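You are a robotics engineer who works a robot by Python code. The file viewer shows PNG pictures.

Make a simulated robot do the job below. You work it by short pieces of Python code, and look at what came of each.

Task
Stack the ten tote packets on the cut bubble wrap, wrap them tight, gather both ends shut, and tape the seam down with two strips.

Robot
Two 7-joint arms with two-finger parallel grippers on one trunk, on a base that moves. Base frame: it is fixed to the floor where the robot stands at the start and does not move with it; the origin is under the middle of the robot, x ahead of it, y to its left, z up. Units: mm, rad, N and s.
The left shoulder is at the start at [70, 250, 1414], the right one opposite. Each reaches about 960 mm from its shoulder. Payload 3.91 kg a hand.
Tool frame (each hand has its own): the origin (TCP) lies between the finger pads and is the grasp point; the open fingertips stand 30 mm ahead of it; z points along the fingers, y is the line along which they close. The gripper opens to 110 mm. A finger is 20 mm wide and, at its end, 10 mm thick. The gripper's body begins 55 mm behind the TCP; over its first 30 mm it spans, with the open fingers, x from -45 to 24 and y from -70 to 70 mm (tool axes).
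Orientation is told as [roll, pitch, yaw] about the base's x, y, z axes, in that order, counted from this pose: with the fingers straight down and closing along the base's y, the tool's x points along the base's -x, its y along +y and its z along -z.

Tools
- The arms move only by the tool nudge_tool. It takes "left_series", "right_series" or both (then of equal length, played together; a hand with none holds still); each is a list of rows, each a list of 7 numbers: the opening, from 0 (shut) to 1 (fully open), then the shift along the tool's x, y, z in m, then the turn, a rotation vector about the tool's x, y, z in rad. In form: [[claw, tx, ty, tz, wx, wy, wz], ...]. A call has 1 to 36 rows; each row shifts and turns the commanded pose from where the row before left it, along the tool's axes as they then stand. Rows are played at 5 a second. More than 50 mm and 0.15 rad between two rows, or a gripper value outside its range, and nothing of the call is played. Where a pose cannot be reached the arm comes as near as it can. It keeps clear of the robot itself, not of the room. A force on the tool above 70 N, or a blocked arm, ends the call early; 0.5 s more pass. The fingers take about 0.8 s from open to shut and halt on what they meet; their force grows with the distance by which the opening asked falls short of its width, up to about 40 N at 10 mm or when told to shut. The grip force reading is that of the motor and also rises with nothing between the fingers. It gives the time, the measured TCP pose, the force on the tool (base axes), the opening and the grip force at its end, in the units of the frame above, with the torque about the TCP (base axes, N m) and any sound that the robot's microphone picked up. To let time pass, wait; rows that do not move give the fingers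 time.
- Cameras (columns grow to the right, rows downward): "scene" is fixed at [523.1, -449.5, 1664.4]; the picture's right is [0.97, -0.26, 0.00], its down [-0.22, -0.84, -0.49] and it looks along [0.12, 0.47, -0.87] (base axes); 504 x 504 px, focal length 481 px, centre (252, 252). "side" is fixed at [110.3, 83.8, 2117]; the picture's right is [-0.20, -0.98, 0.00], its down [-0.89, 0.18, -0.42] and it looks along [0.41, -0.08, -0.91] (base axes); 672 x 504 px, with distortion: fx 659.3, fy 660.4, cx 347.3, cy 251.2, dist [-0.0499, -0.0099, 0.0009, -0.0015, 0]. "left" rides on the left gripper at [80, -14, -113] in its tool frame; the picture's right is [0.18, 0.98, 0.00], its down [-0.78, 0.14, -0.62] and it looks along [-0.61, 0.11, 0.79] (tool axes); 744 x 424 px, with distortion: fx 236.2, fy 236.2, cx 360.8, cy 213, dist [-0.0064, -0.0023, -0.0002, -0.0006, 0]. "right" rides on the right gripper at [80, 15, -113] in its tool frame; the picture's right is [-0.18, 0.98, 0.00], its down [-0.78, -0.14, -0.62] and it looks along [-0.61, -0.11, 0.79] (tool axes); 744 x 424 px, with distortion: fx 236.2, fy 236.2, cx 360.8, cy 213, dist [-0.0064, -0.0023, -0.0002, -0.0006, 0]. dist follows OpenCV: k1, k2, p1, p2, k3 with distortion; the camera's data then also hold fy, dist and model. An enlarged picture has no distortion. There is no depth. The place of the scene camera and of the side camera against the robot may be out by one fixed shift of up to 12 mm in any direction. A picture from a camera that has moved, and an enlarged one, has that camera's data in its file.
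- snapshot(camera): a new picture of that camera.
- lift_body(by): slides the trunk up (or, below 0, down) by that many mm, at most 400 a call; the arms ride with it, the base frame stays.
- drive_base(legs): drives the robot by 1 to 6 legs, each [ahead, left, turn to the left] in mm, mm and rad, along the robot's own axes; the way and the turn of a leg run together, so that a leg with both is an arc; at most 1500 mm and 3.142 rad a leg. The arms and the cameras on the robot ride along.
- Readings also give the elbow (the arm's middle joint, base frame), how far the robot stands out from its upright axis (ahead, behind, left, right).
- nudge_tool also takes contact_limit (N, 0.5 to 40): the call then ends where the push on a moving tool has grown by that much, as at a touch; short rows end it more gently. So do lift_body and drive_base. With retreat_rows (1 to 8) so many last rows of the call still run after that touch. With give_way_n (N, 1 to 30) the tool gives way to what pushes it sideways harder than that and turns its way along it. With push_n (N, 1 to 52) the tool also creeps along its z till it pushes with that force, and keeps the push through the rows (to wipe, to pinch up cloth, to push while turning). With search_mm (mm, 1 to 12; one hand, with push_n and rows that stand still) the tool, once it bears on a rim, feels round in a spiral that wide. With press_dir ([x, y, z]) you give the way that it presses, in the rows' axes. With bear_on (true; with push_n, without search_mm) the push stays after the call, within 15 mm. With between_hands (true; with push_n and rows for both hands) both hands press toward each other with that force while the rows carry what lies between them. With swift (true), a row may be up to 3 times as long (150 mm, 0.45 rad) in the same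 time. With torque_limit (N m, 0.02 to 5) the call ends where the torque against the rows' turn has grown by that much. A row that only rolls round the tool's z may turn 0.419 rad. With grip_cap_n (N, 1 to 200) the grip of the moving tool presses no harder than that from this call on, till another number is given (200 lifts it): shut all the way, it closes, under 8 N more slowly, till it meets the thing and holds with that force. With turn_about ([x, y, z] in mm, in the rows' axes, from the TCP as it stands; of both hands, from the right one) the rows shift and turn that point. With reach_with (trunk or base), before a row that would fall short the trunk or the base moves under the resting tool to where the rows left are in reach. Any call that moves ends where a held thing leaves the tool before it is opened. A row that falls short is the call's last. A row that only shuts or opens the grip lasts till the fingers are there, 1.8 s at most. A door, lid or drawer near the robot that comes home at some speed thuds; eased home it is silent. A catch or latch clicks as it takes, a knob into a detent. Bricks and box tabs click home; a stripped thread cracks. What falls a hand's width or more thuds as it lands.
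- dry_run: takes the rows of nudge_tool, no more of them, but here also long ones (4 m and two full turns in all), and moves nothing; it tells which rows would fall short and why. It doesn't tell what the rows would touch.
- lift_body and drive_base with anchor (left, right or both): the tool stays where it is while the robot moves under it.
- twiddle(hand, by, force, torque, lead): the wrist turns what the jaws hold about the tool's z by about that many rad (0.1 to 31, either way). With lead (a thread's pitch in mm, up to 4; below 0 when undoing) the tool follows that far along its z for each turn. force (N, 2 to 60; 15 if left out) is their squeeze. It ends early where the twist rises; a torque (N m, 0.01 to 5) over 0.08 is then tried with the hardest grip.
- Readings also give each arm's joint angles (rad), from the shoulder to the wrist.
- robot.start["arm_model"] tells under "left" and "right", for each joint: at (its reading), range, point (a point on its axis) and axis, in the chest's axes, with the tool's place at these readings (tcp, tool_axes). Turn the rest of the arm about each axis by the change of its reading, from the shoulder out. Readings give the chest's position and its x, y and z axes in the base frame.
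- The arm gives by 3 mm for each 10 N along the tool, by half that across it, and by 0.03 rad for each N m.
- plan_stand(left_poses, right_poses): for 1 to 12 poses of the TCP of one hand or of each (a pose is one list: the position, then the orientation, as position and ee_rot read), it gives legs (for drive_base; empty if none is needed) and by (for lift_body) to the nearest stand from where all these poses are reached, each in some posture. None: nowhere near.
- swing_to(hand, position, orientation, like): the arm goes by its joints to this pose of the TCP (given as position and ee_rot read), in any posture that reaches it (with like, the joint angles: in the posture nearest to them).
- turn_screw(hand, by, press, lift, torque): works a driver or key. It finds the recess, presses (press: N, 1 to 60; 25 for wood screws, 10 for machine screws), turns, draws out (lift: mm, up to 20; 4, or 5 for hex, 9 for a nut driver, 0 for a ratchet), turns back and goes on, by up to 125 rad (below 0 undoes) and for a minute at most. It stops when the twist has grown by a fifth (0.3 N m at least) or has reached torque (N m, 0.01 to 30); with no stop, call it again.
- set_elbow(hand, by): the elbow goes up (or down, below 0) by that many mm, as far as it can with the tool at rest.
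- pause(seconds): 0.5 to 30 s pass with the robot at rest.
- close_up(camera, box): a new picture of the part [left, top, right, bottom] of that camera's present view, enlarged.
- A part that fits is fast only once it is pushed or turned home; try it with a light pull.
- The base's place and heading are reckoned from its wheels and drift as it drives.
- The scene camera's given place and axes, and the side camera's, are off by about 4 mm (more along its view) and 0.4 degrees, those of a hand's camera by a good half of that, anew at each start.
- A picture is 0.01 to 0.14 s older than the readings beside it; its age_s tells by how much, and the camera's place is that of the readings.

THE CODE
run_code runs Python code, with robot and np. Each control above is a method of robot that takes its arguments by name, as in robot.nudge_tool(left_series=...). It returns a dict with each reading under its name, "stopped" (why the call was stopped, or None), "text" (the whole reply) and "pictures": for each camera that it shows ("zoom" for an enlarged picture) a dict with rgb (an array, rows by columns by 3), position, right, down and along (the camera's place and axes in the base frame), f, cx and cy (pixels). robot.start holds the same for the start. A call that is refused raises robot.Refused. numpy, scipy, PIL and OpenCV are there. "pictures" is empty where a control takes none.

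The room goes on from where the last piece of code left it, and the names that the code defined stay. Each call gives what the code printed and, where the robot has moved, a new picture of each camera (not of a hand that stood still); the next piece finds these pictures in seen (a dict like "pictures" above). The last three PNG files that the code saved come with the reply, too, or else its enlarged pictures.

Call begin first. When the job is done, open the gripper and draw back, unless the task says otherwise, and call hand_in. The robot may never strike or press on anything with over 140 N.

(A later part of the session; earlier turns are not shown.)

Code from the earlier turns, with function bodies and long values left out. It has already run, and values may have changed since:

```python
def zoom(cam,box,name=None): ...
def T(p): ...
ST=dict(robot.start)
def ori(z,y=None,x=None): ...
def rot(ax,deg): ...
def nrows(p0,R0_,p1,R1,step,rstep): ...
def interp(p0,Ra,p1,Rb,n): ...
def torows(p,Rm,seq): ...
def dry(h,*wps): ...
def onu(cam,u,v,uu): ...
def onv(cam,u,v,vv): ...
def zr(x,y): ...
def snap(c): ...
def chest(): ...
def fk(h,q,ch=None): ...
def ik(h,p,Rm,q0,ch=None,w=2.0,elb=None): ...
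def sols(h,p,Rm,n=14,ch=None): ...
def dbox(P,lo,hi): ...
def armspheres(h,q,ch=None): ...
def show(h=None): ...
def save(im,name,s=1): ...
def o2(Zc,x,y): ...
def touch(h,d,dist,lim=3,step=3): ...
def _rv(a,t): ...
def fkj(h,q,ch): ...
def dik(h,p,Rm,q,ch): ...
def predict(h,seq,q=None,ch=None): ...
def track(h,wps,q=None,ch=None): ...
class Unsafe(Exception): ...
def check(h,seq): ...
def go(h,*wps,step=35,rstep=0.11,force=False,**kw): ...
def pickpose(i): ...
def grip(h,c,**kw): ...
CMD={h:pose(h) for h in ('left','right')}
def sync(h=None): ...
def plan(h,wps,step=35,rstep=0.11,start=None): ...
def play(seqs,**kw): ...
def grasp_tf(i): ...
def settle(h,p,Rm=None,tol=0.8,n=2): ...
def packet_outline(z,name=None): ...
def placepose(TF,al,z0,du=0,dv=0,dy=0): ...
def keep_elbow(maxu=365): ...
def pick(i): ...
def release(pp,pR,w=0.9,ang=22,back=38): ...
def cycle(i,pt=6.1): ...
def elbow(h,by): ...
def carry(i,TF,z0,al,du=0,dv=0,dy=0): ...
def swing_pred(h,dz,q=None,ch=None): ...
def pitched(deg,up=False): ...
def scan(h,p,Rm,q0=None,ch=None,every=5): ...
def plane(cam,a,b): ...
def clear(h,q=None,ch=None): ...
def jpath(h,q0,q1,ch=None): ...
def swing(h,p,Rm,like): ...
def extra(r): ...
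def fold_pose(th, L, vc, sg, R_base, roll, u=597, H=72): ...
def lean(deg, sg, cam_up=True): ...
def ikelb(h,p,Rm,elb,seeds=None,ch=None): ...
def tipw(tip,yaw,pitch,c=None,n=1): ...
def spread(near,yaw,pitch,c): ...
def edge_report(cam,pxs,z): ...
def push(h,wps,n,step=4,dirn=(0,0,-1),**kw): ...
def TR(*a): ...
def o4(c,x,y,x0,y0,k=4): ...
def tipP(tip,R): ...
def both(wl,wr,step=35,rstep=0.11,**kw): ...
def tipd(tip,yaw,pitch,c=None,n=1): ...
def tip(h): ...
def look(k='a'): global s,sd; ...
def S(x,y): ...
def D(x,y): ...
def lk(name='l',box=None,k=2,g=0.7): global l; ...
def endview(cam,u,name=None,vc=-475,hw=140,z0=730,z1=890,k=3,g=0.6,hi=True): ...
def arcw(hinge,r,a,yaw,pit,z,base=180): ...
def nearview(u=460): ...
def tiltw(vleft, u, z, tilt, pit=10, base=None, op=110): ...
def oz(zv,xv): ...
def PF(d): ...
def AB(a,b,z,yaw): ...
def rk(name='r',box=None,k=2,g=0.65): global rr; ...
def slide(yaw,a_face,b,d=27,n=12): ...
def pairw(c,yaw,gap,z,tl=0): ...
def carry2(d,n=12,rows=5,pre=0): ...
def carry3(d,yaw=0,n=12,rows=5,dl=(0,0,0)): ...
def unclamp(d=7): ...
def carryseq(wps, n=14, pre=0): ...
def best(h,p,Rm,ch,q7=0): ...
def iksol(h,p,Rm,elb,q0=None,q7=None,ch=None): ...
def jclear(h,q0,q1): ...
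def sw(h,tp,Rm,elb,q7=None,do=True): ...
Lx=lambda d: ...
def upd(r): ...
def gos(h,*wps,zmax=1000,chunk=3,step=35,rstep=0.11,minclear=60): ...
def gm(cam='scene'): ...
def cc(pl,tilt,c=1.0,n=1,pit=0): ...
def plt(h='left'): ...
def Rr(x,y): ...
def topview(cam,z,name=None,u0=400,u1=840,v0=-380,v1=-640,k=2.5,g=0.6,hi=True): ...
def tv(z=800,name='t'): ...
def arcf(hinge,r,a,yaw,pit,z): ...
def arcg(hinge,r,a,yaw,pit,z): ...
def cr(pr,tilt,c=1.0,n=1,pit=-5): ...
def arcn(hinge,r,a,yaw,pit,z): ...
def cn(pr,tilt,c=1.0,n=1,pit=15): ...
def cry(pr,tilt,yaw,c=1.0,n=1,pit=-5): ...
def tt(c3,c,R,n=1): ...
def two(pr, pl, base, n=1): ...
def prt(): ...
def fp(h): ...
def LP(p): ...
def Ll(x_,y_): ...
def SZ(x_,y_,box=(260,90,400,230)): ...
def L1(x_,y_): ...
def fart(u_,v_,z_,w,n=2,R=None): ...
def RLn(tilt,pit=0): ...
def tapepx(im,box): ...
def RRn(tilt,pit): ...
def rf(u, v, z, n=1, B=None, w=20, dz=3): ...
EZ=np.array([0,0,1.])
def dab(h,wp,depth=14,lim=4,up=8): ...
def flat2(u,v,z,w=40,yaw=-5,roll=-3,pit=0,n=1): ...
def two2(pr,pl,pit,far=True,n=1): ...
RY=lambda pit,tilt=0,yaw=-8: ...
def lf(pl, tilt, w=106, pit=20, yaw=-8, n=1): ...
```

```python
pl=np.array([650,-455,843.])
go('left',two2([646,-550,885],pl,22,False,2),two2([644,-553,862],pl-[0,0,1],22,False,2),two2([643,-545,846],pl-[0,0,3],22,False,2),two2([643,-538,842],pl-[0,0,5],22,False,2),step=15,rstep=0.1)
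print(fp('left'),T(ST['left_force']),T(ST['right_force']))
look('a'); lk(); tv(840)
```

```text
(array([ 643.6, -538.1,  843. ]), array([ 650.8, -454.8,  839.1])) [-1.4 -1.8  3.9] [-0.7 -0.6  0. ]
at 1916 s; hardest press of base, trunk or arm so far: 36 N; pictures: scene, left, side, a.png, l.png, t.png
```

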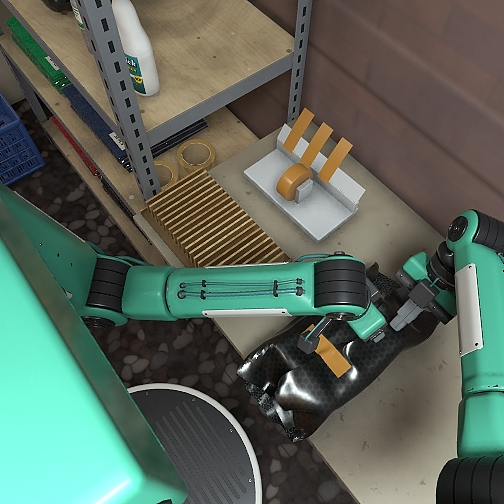

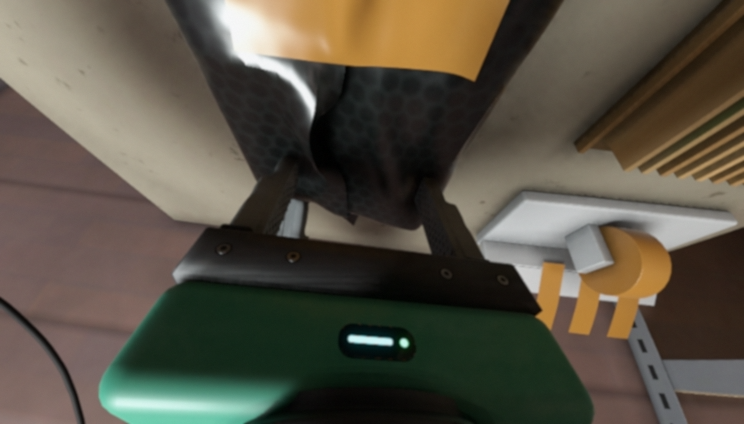

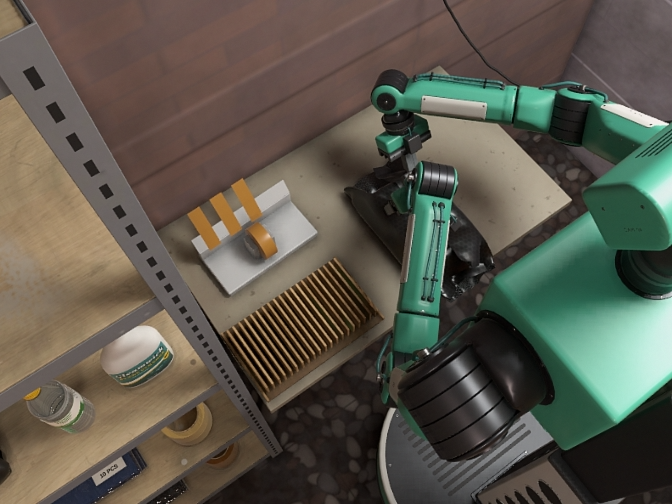

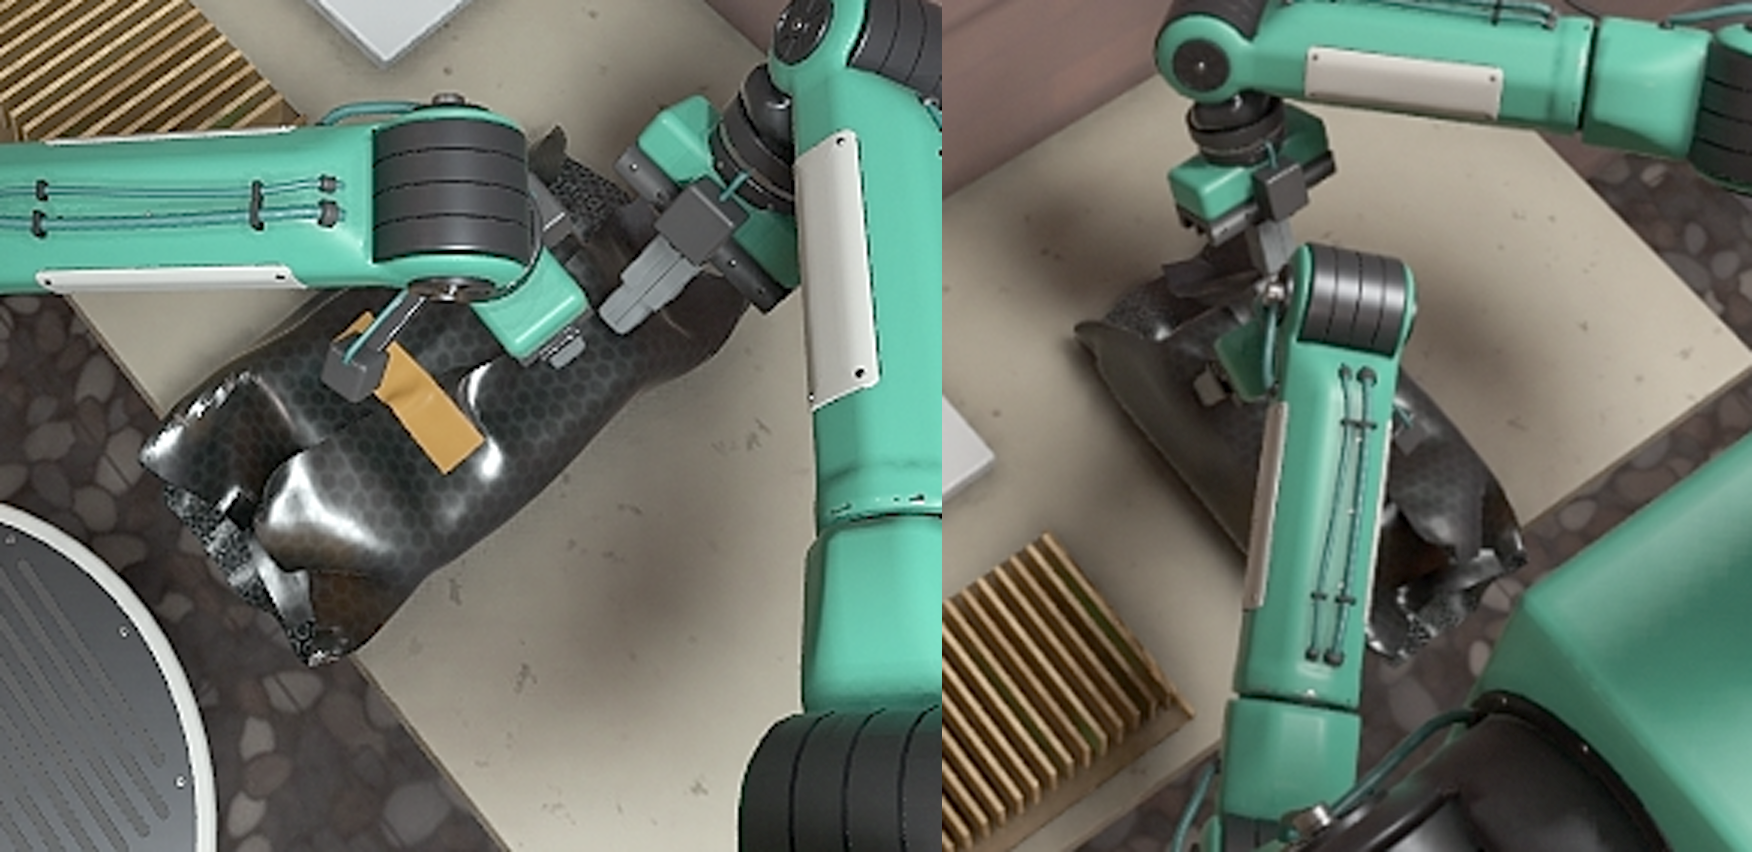

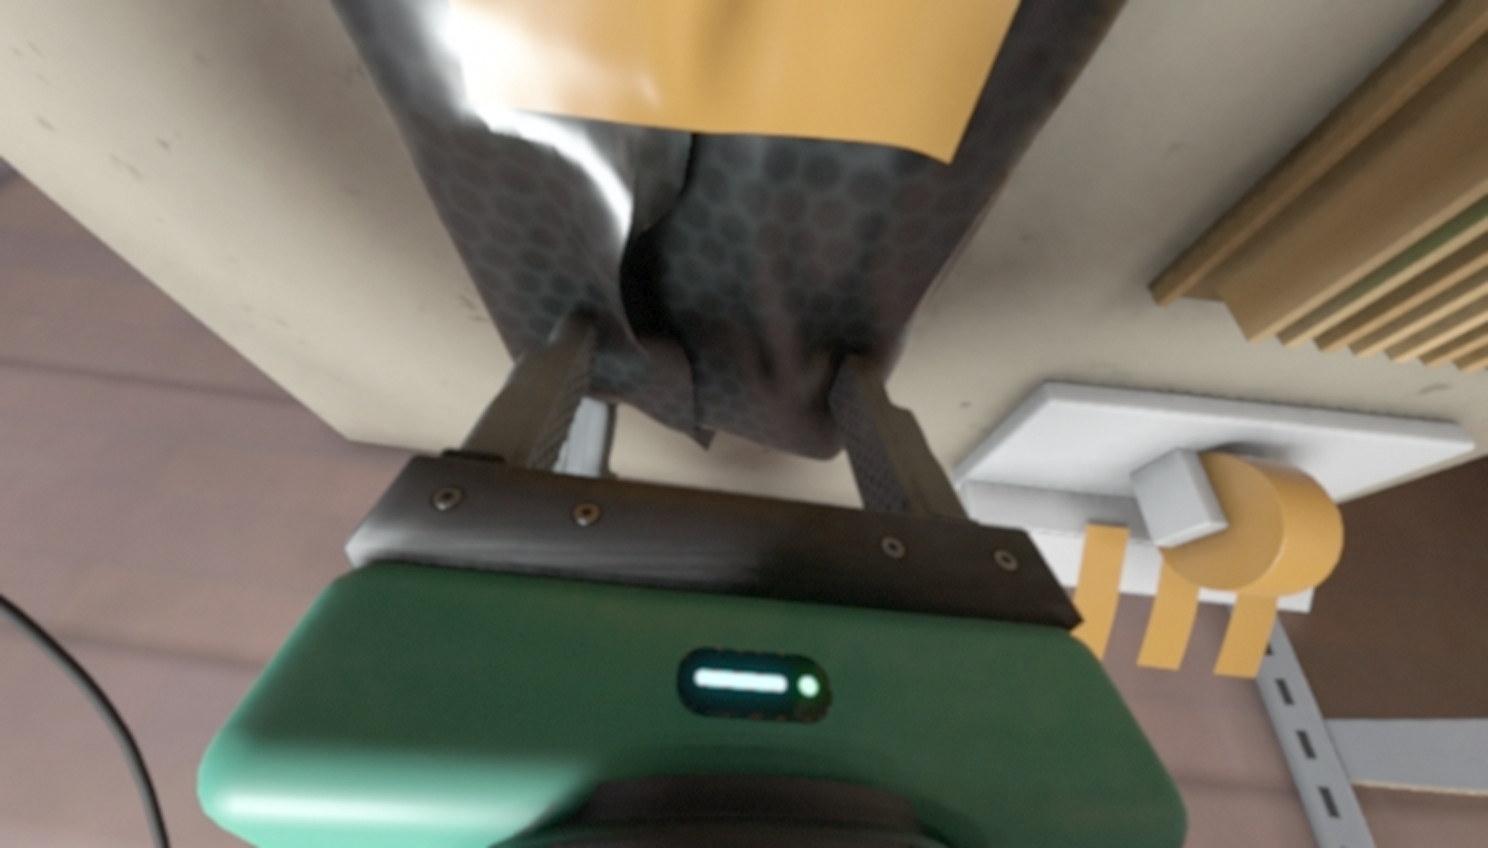

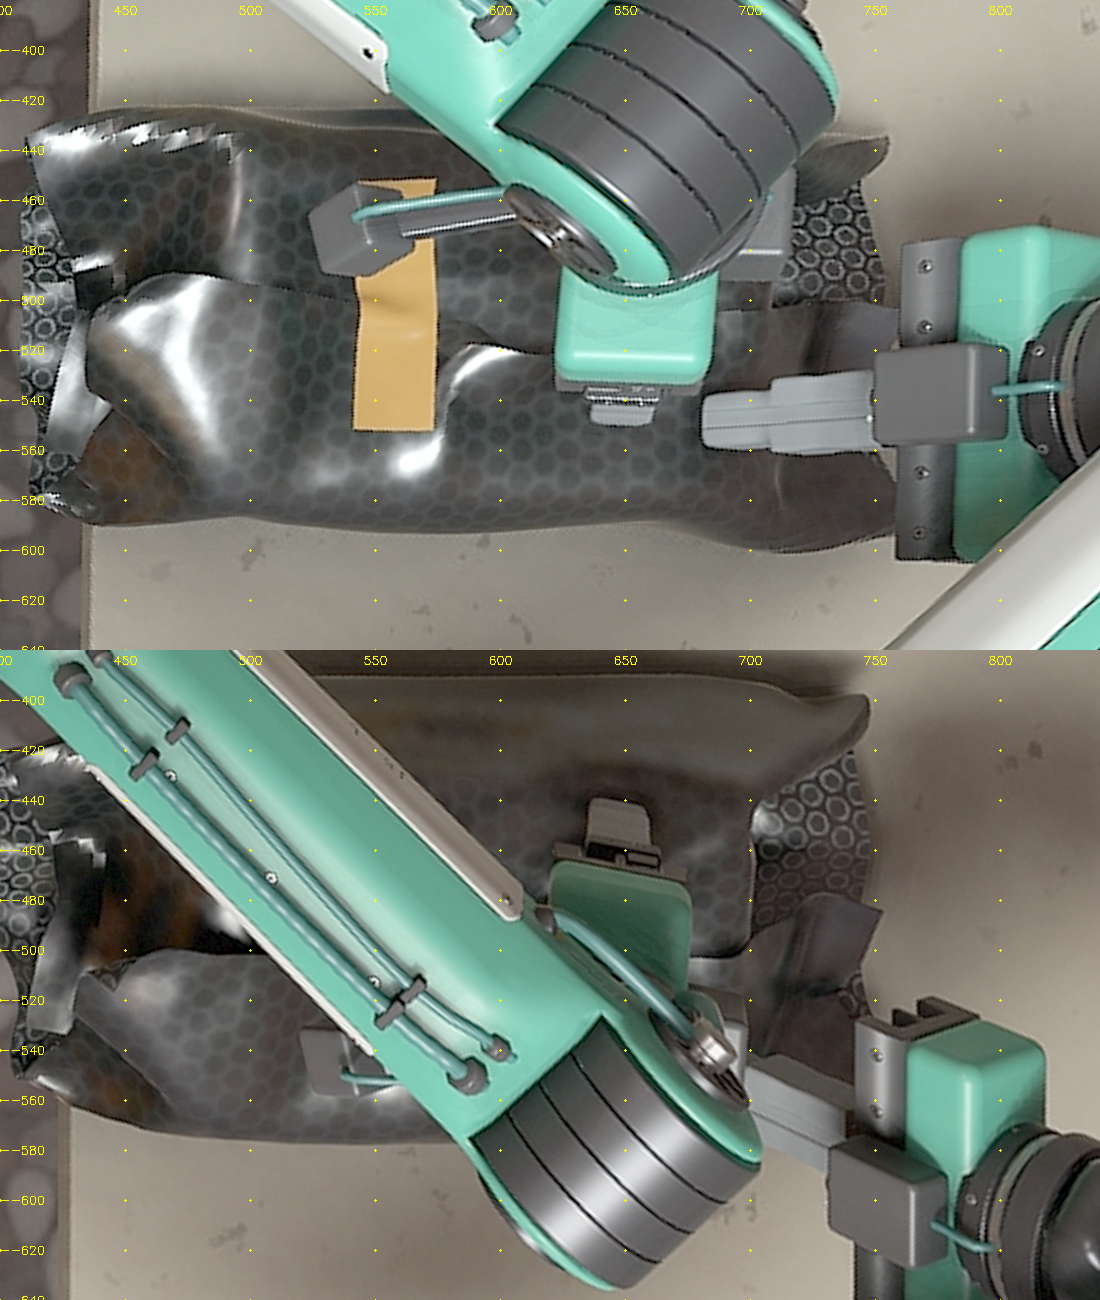

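```python
p,Rm=CMD['left']; go('left',(p+EZ*0.8,))
gos('right',tt([690,-548,865],0,PF(-27)),tt([755,-512,880],0,PF(-8)),zmax=1010)
show()
look('a'); rk(); tv(800)
```

```text
left p [ 637.2 -493.3  868.6] z [0.37, -0.08, -0.93] y [0.09, 1.0, -0.05] w 83.8 g 0.0 F [-0.5 -1.6  2.6] elb [ 301.4 -231.6  952. ] q [0.24, -0.1, -0.73, 1.64, -0.12, -1.55, 0.66] {}
right p [ 760.3 -513.1  911.5] z [-0.14, 0.0, -0.99] y [0.0, -1.0, -0.0] w 0.0 g 30.8 F [-0.1 -0.3  0.1] elb [ 520.6 -772.5 1119.4] q [0.96, 0.28, -1.16, 1.21, 1.05, -1.65, -2.33] {'wall': 59}
at 1919 s; hardest press of base, trunk or arm so far: 36 N; pictures: scene, right, side, a.png, r.png, t.png
```

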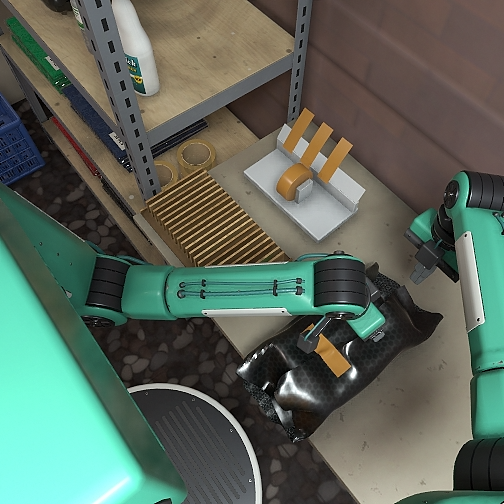

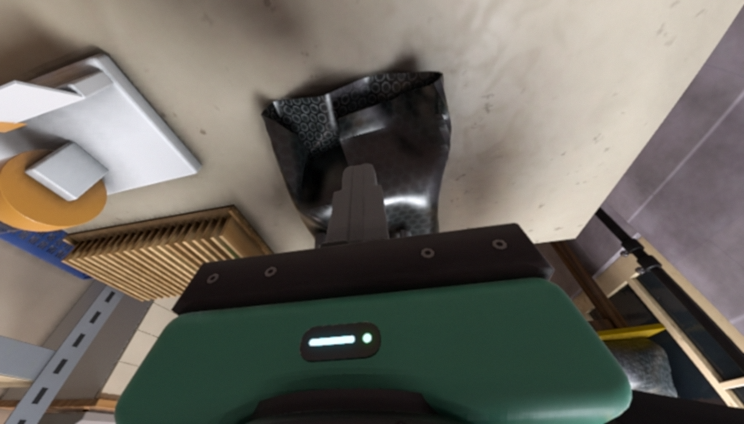

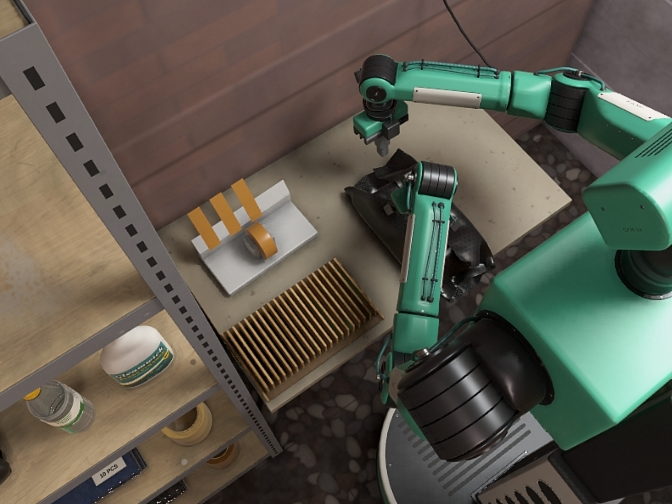

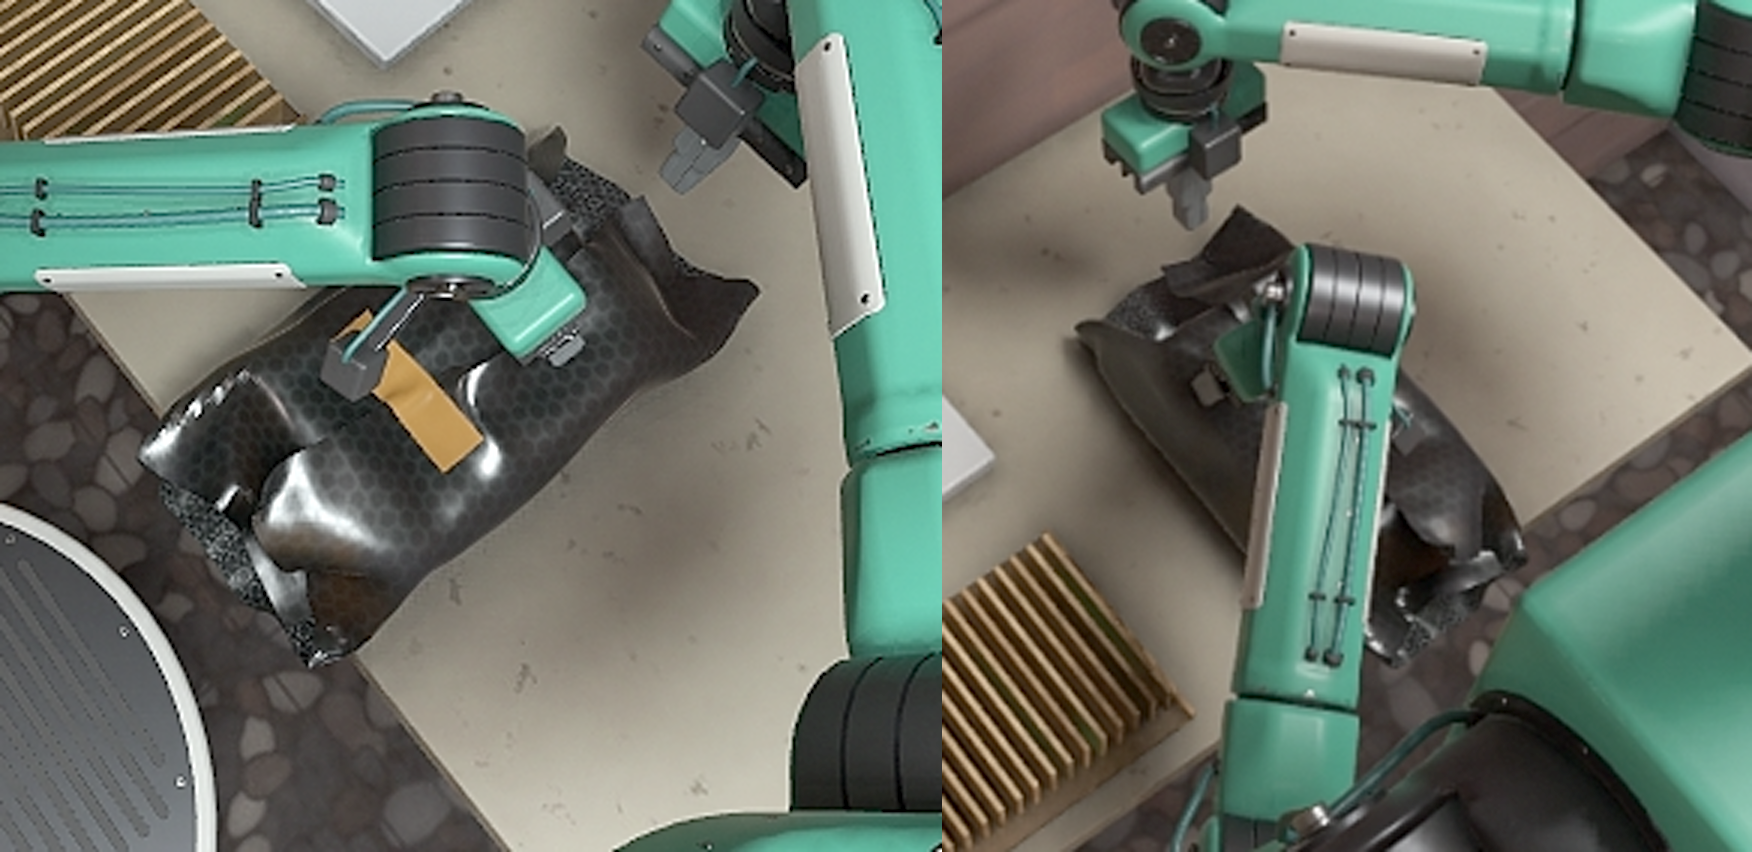

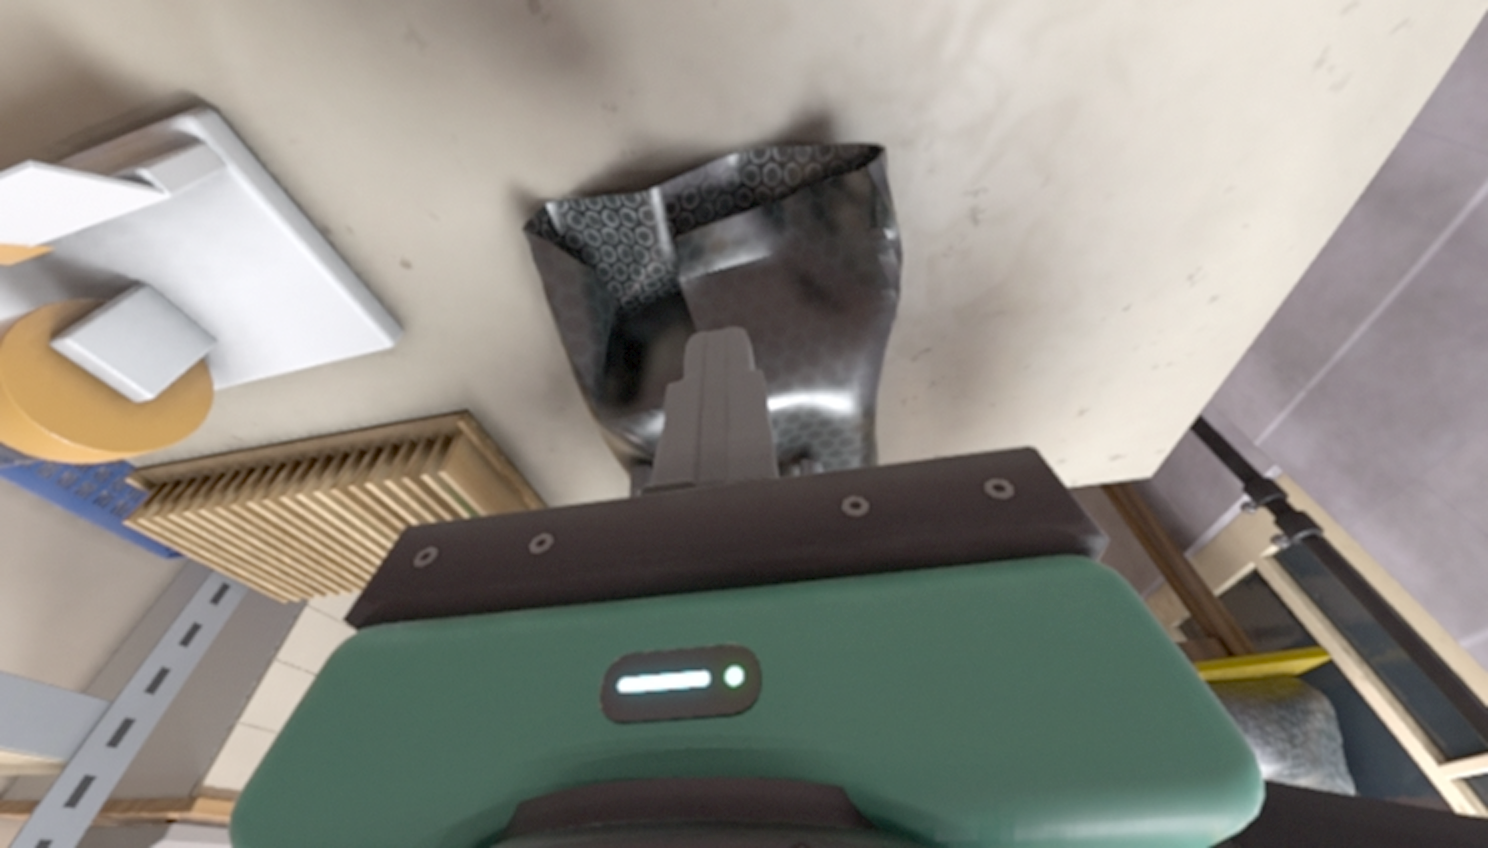

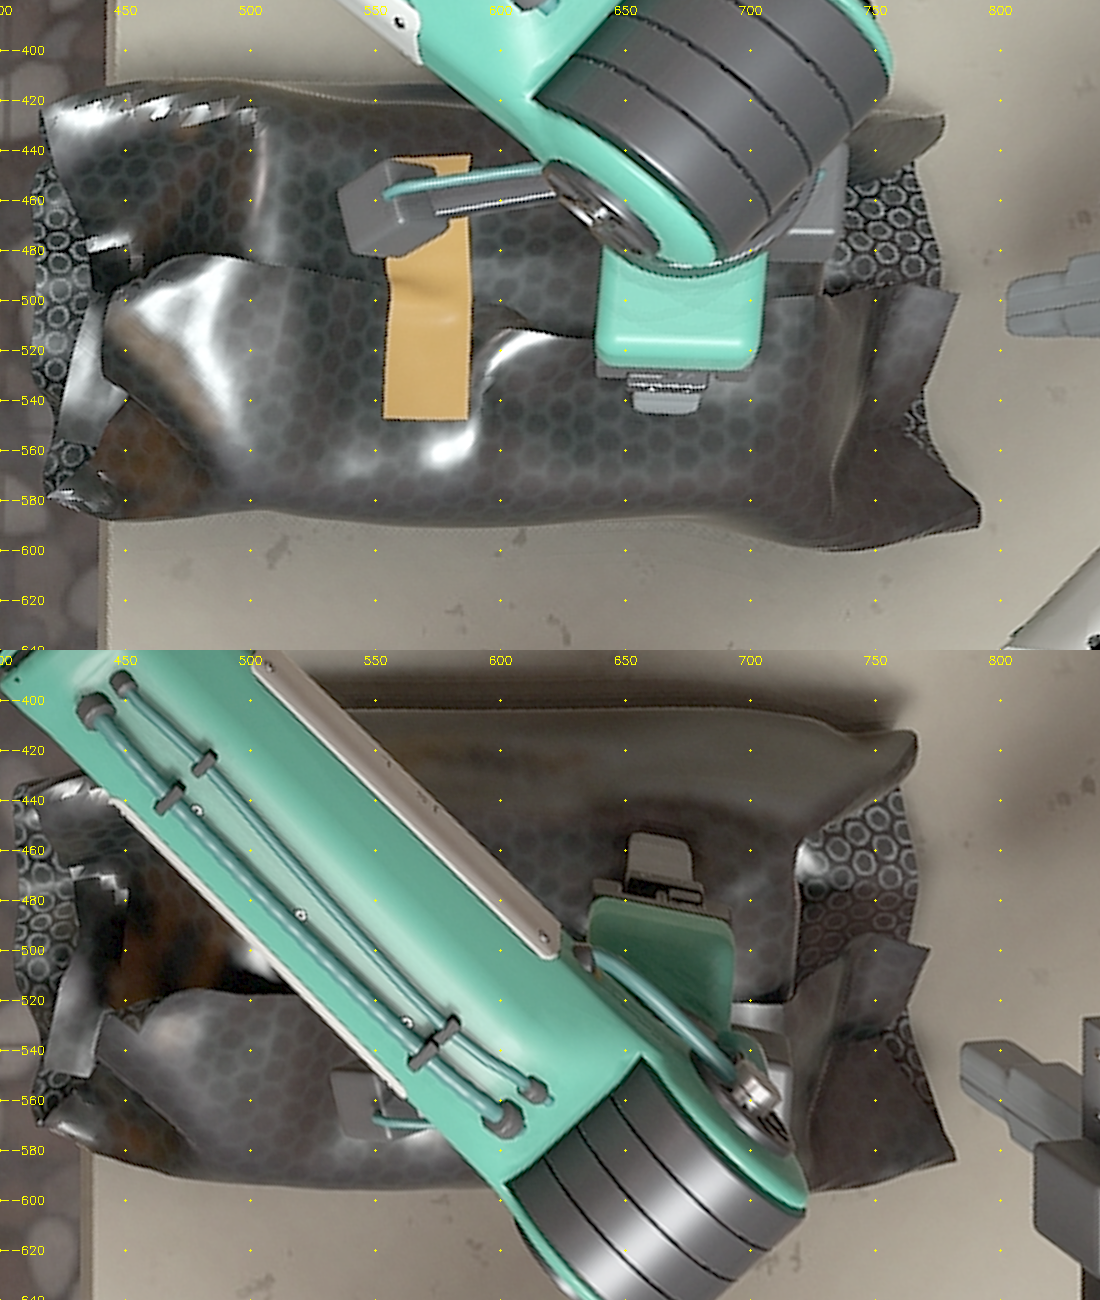

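```python
gos('right',tt([744,-528,860],0,PF(-6)),zmax=1010)
go('right',tt([740,-528,825],0,PF(-5),3),tt([734,-528,795],0,PF(-3),3),step=12)
print(T(ST['right_force']))
go('right',tt([731,-528,774],0,PF(-3),3),step=6,contact_limit=6)
show(); print(fp('right'))
look('a'); rk()
```

```text
[-0.4  0.5 -0.2]
left p [ 634.8 -494.   868.8] z [0.37, -0.08, -0.93] y [0.08, 1.0, -0.05] w 83.8 g 0.0 F [-0.7  0.1  2.5] elb [ 301.4 -231.6  952. ] q [0.24, -0.1, -0.73, 1.64, -0.12, -1.55, 0.66] {}
right p [ 732.8 -528.2  803.6] z [-0.06, -0.0, -1.0] y [0.0, -1.0, 0.0] w 0.0 g 30.7 F [-0.3  0.8 -0.2] elb [ 481.5 -781.6 1077.6] q [0.82, 0.3, -1.22, 1.18, 0.92, -1.42, -2.34] {'table': 94, 'wall': 95}
(array([ 731. , -528.2,  773.7]), array([ 731. , -528.2,  773.7]))
at 1922 s; hardest press of base, trunk or arm so far: 36 N; pictures: scene, right, side, a.png, r.png
```

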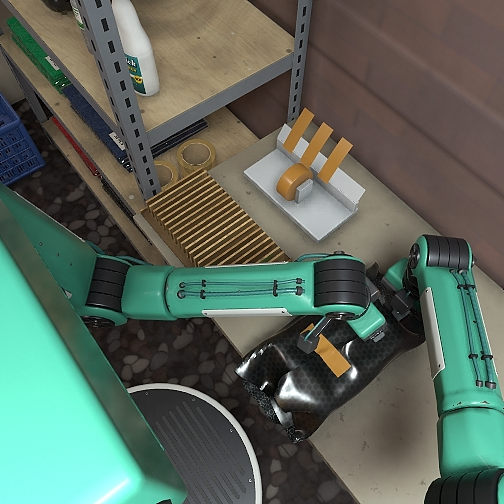

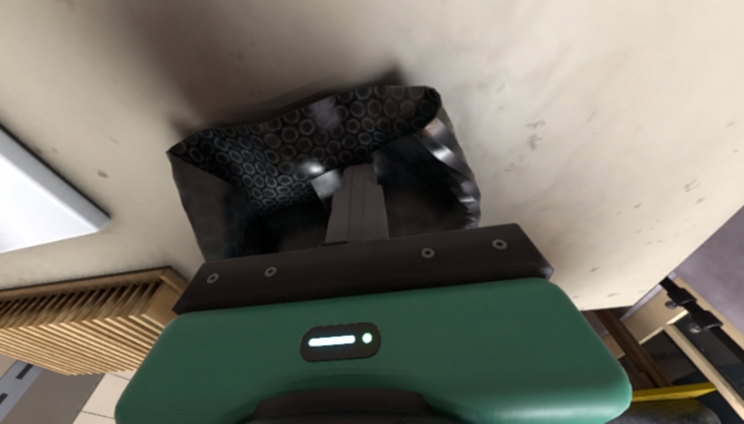

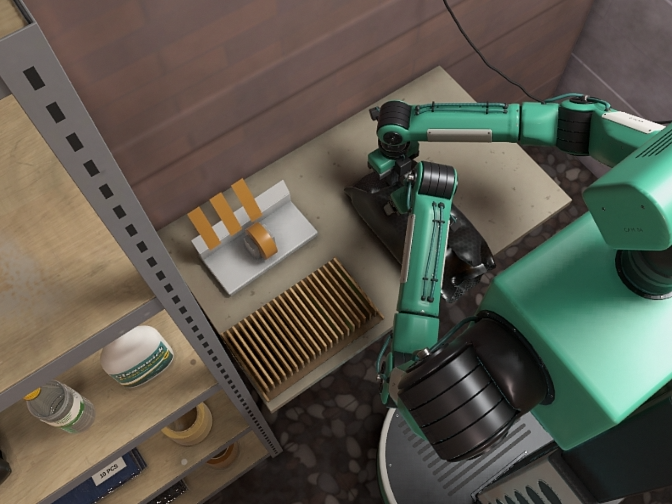

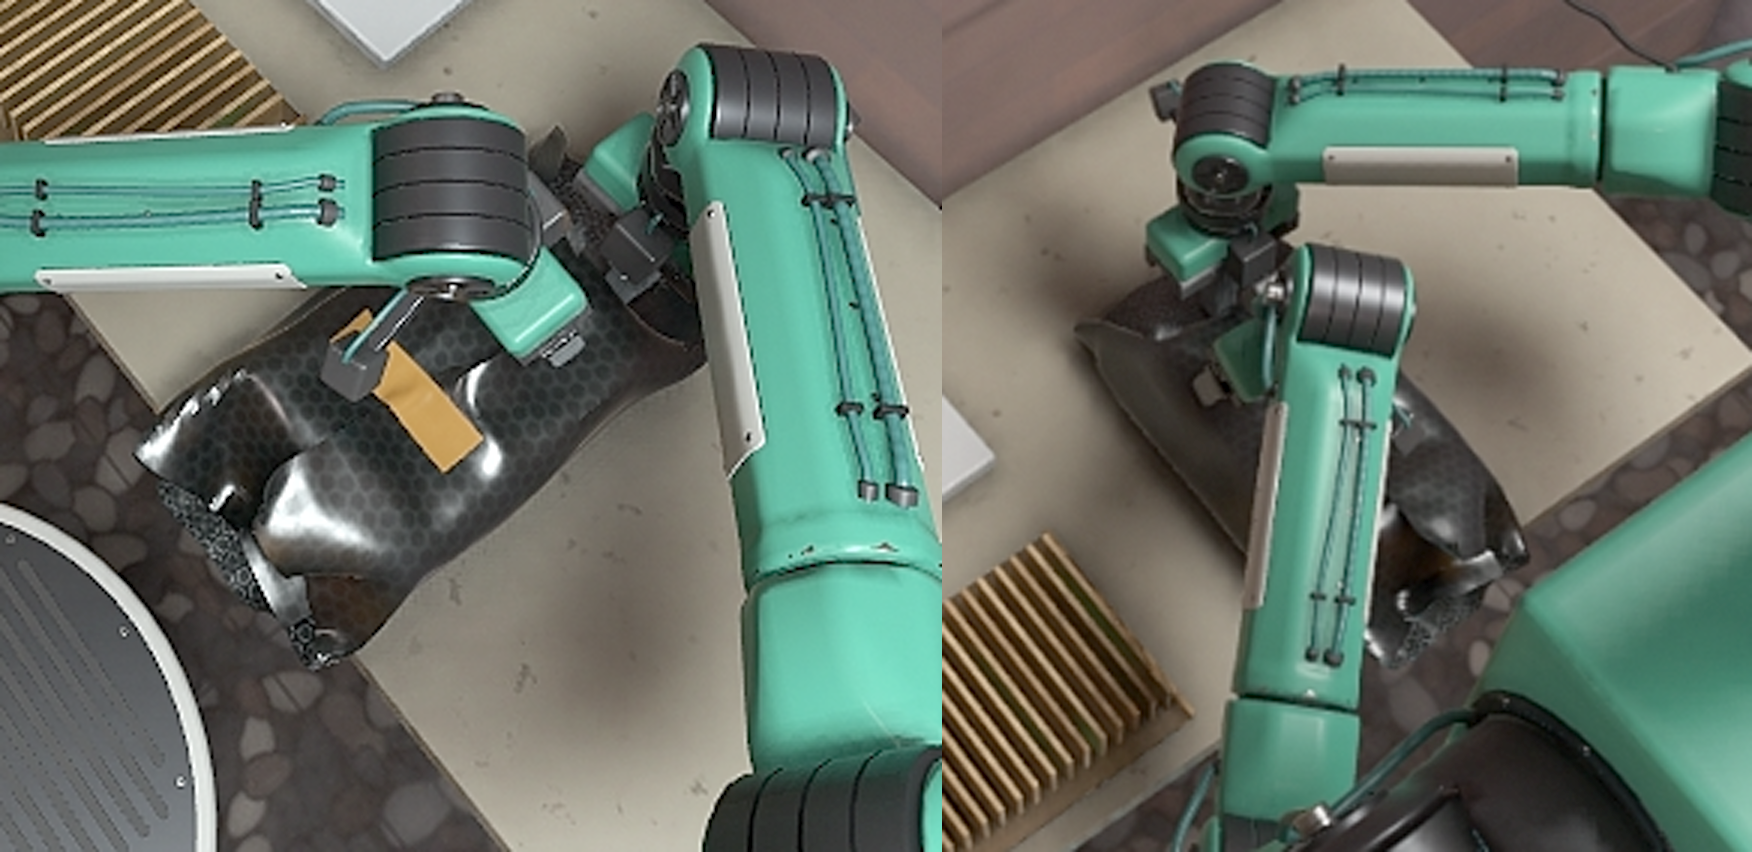

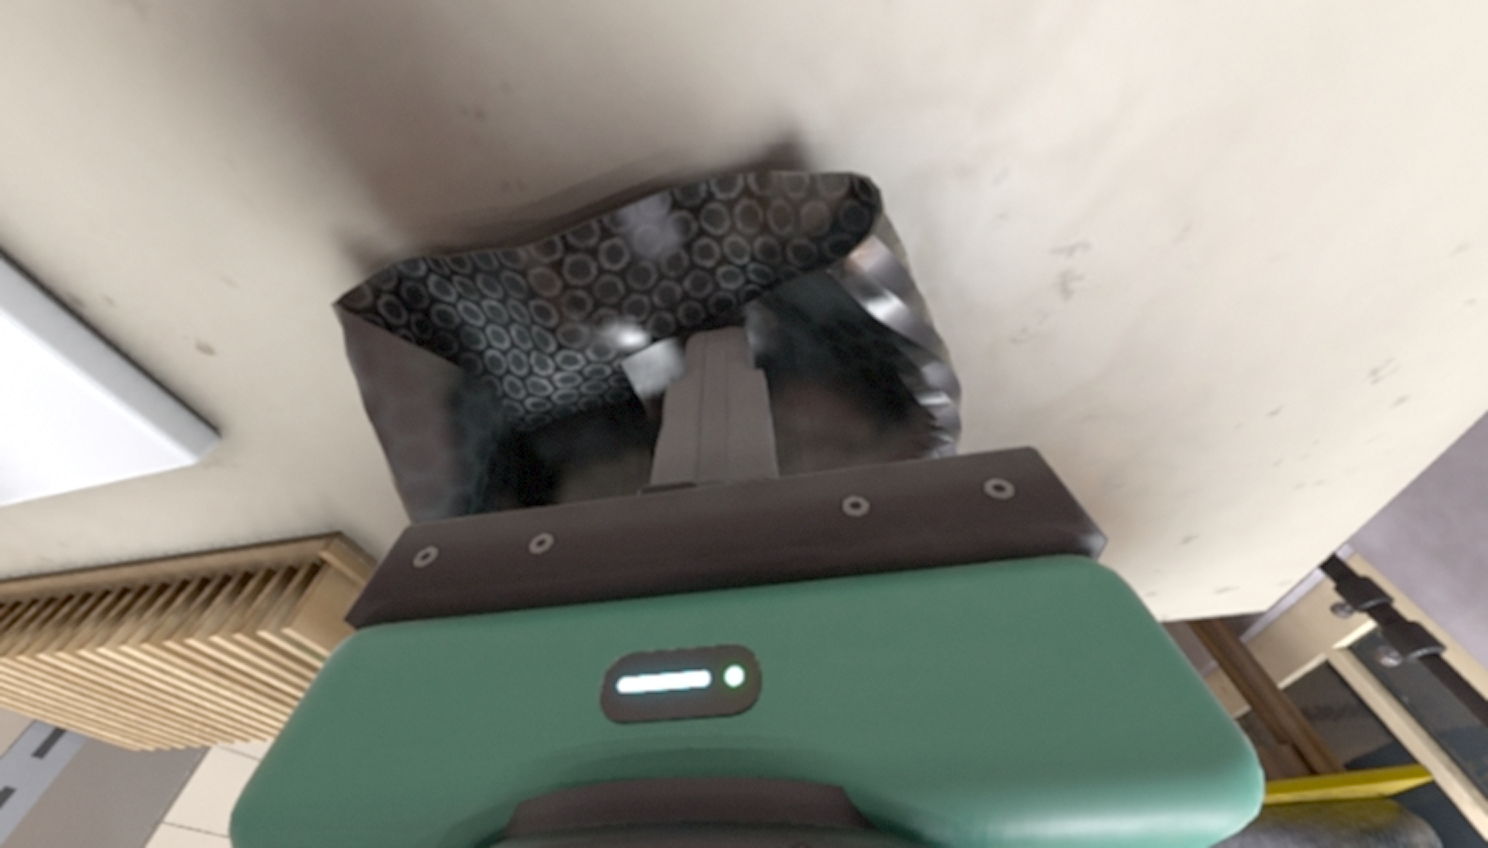

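```python
go('right',tt([705,-526,776],0,PF(-3)),step=3,contact_limit=1.5)
print(fp('right'),T(ST['right_force']))
p=tip('right')
go('right',tt([p[0]+12,-526,778],0,PF(-4)),tt([750,-526,830],0,PF(-5),3),tt([770,-540,850],0,PF(-5)),step=20)
gos('right',cry([772,-615,835],22,0,1.0,4),cry([772,-615,774],22,0),zmax=1010)
show(); print(fp('right'))
look('a'); rk()
```

```text
(array([ 702.8, -525.2,  776.1]), array([ 702.8, -525.2,  776.1])) [-0.2  0.1 -0.3]
left p [ 634.5 -494.   868.6] z [0.37, -0.08, -0.93] y [0.08, 1.0, -0.05] w 83.8 g 0.0 F [-1.3 -0.4  2.9] elb [ 301.4 -231.6  952. ] q [0.24, -0.1, -0.73, 1.64, -0.12, -1.55, 0.66] {}
right p [ 773.1 -575.7  822.7] z [-0.09, 0.38, -0.92] y [0.0, -0.93, -0.38] w 109.9 g 0.1 F [-0.2 -0.4 -0.1] elb [ 425.7 -727.1 1011. ] q [0.58, 0.14, -0.36, 1.08, 0.7, -1.58, -2.92] {'cable': 114, 'table': 87, 'wall': 52}
(array([ 770.6, -615.3,  774.3]), array([ 770.3, -513.5,  815.7]))
at 1933 s; hardest press of base, trunk or arm so far: 36 N; pictures: scene, right, side, a.png, r.png
```

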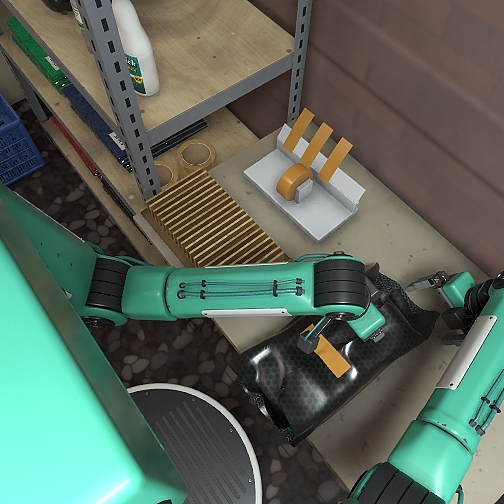

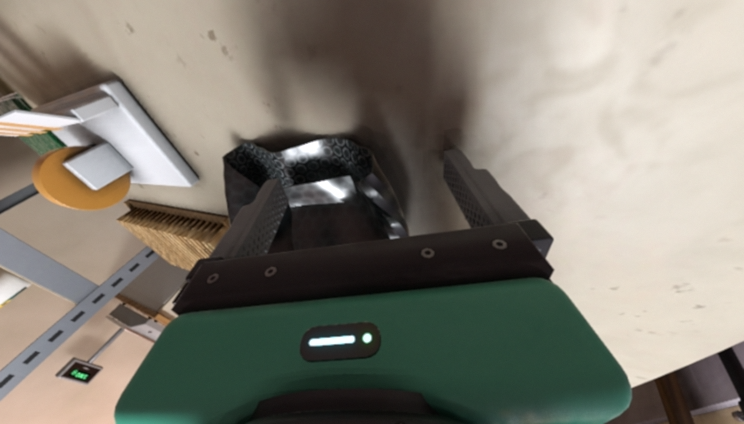

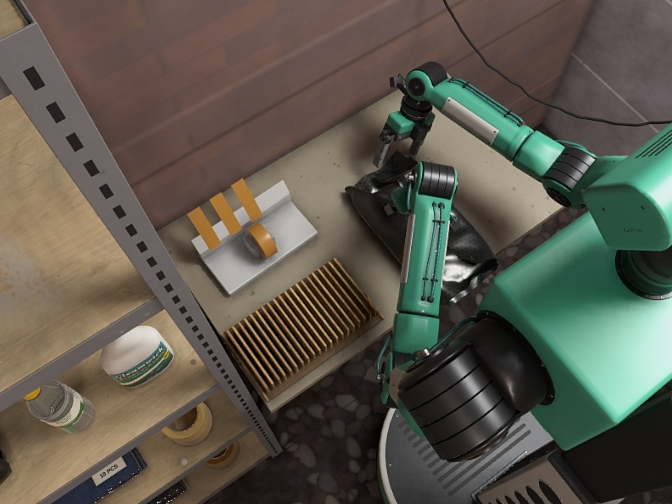

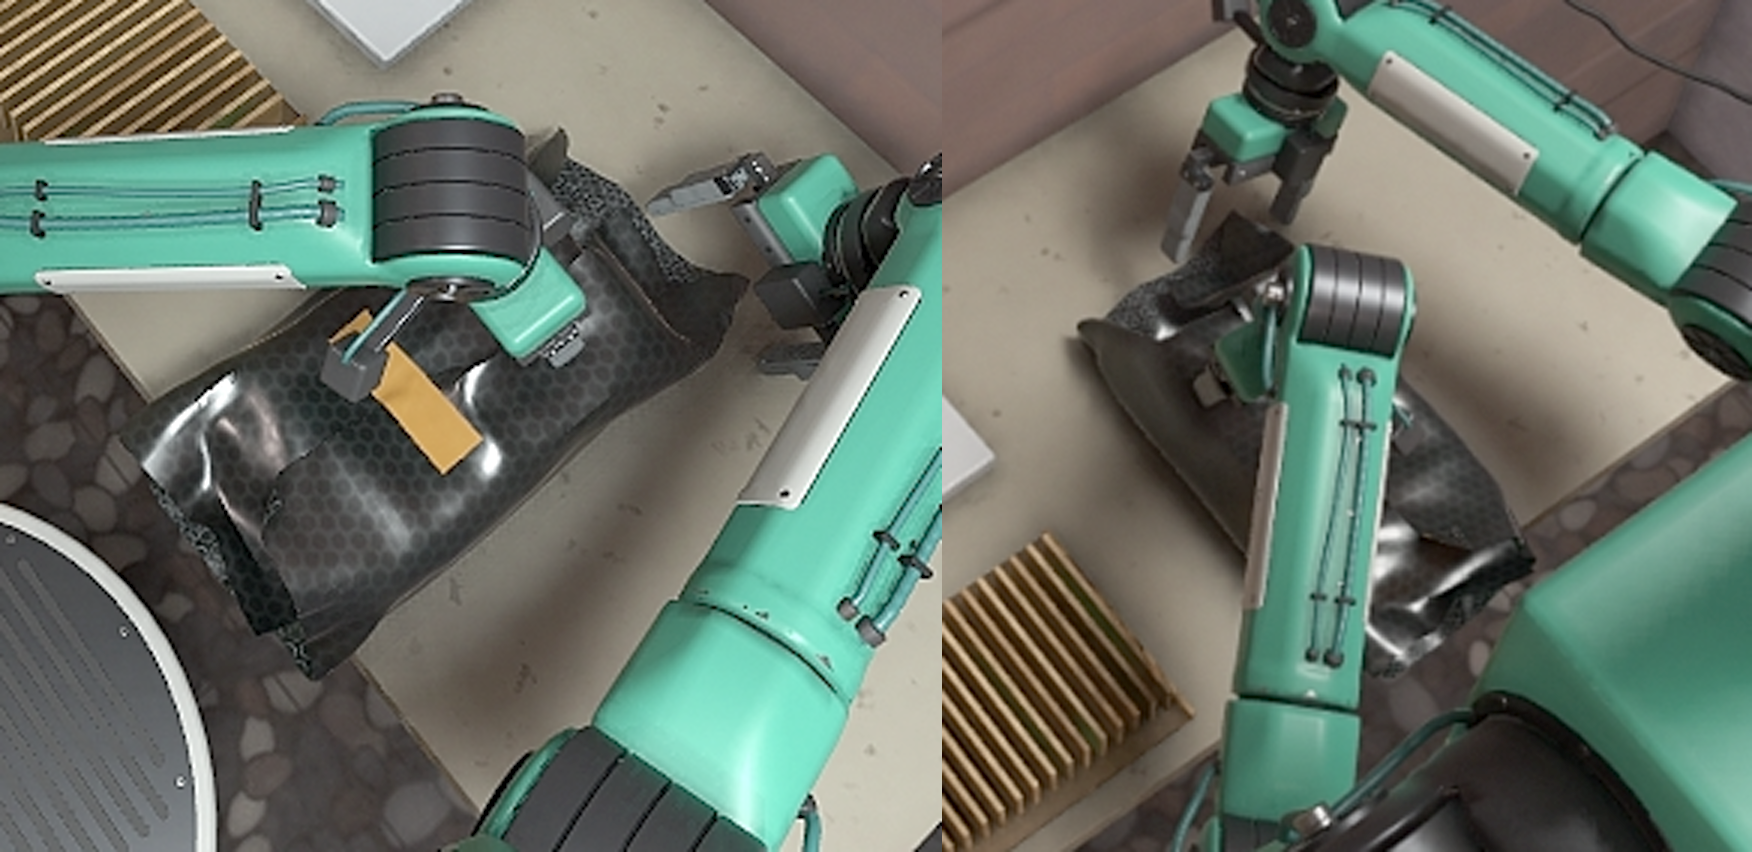

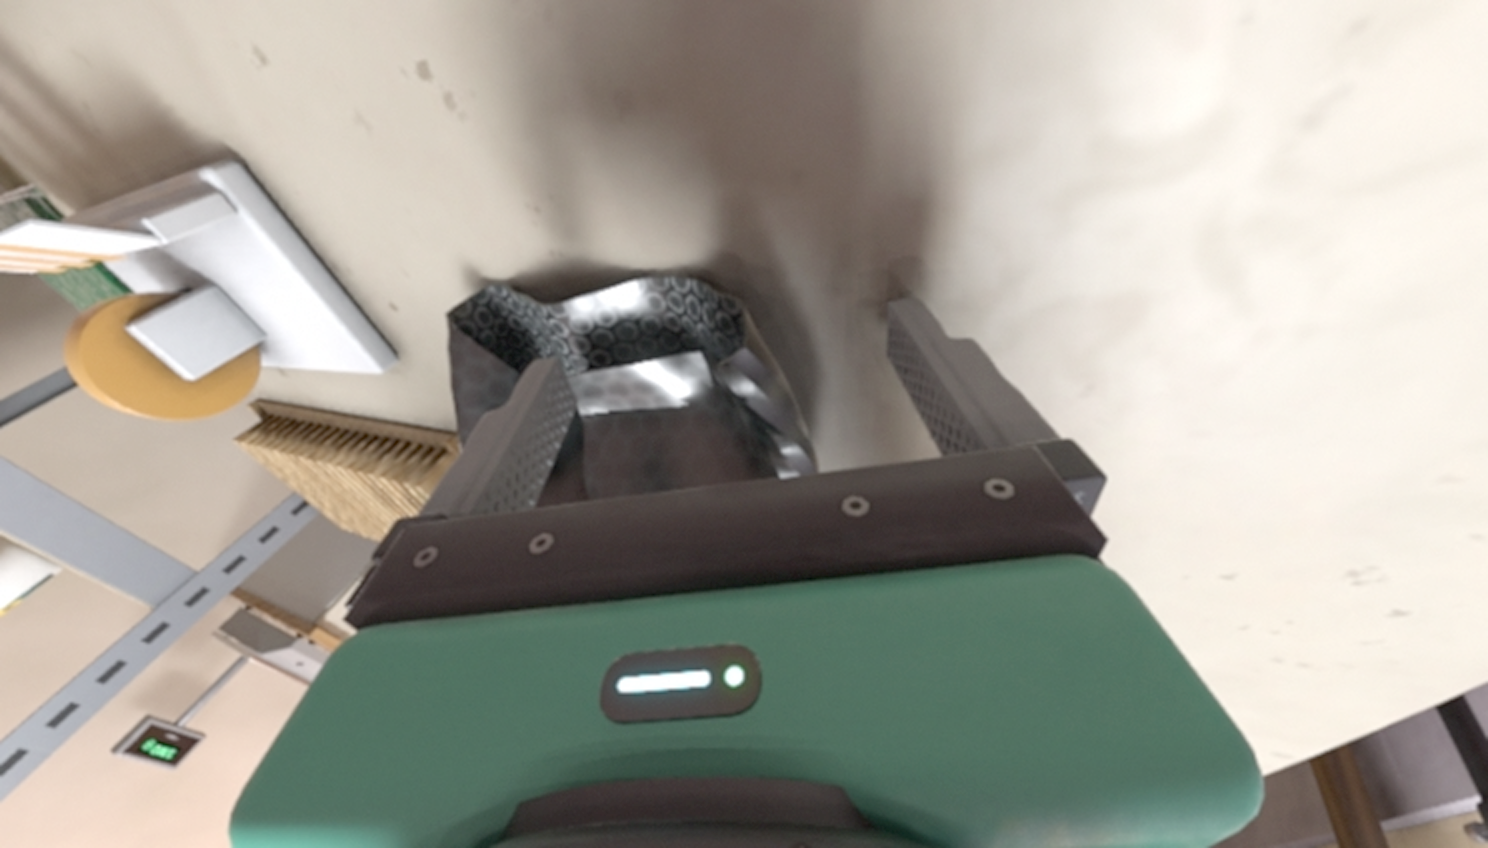

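```python
p,Rm=CMD['left']; go('left',(p+EZ*7,))
show('left'); print(fp('left'))
tv(840); zoom('scene',[220,330,350,460],'z.png'); look('a')
```

```text
left p [ 634.9 -494.5  875.6] z [0.37, -0.08, -0.93] y [0.09, 0.99, -0.05] w 83.8 g 0.0 F [-0.9 -0.1 -0.5] elb [ 301.4 -231.6  952. ] q [0.24, -0.1, -0.73, 1.65, -0.12, -1.56, 0.65] {}
(array([ 642.3, -538.6,  849.9]), array([ 649.6, -455.2,  845.7]))
at 1936 s; hardest press of base, trunk or arm so far: 36 N; pictures: scene, left, side, t.png, z.png, a.png
```

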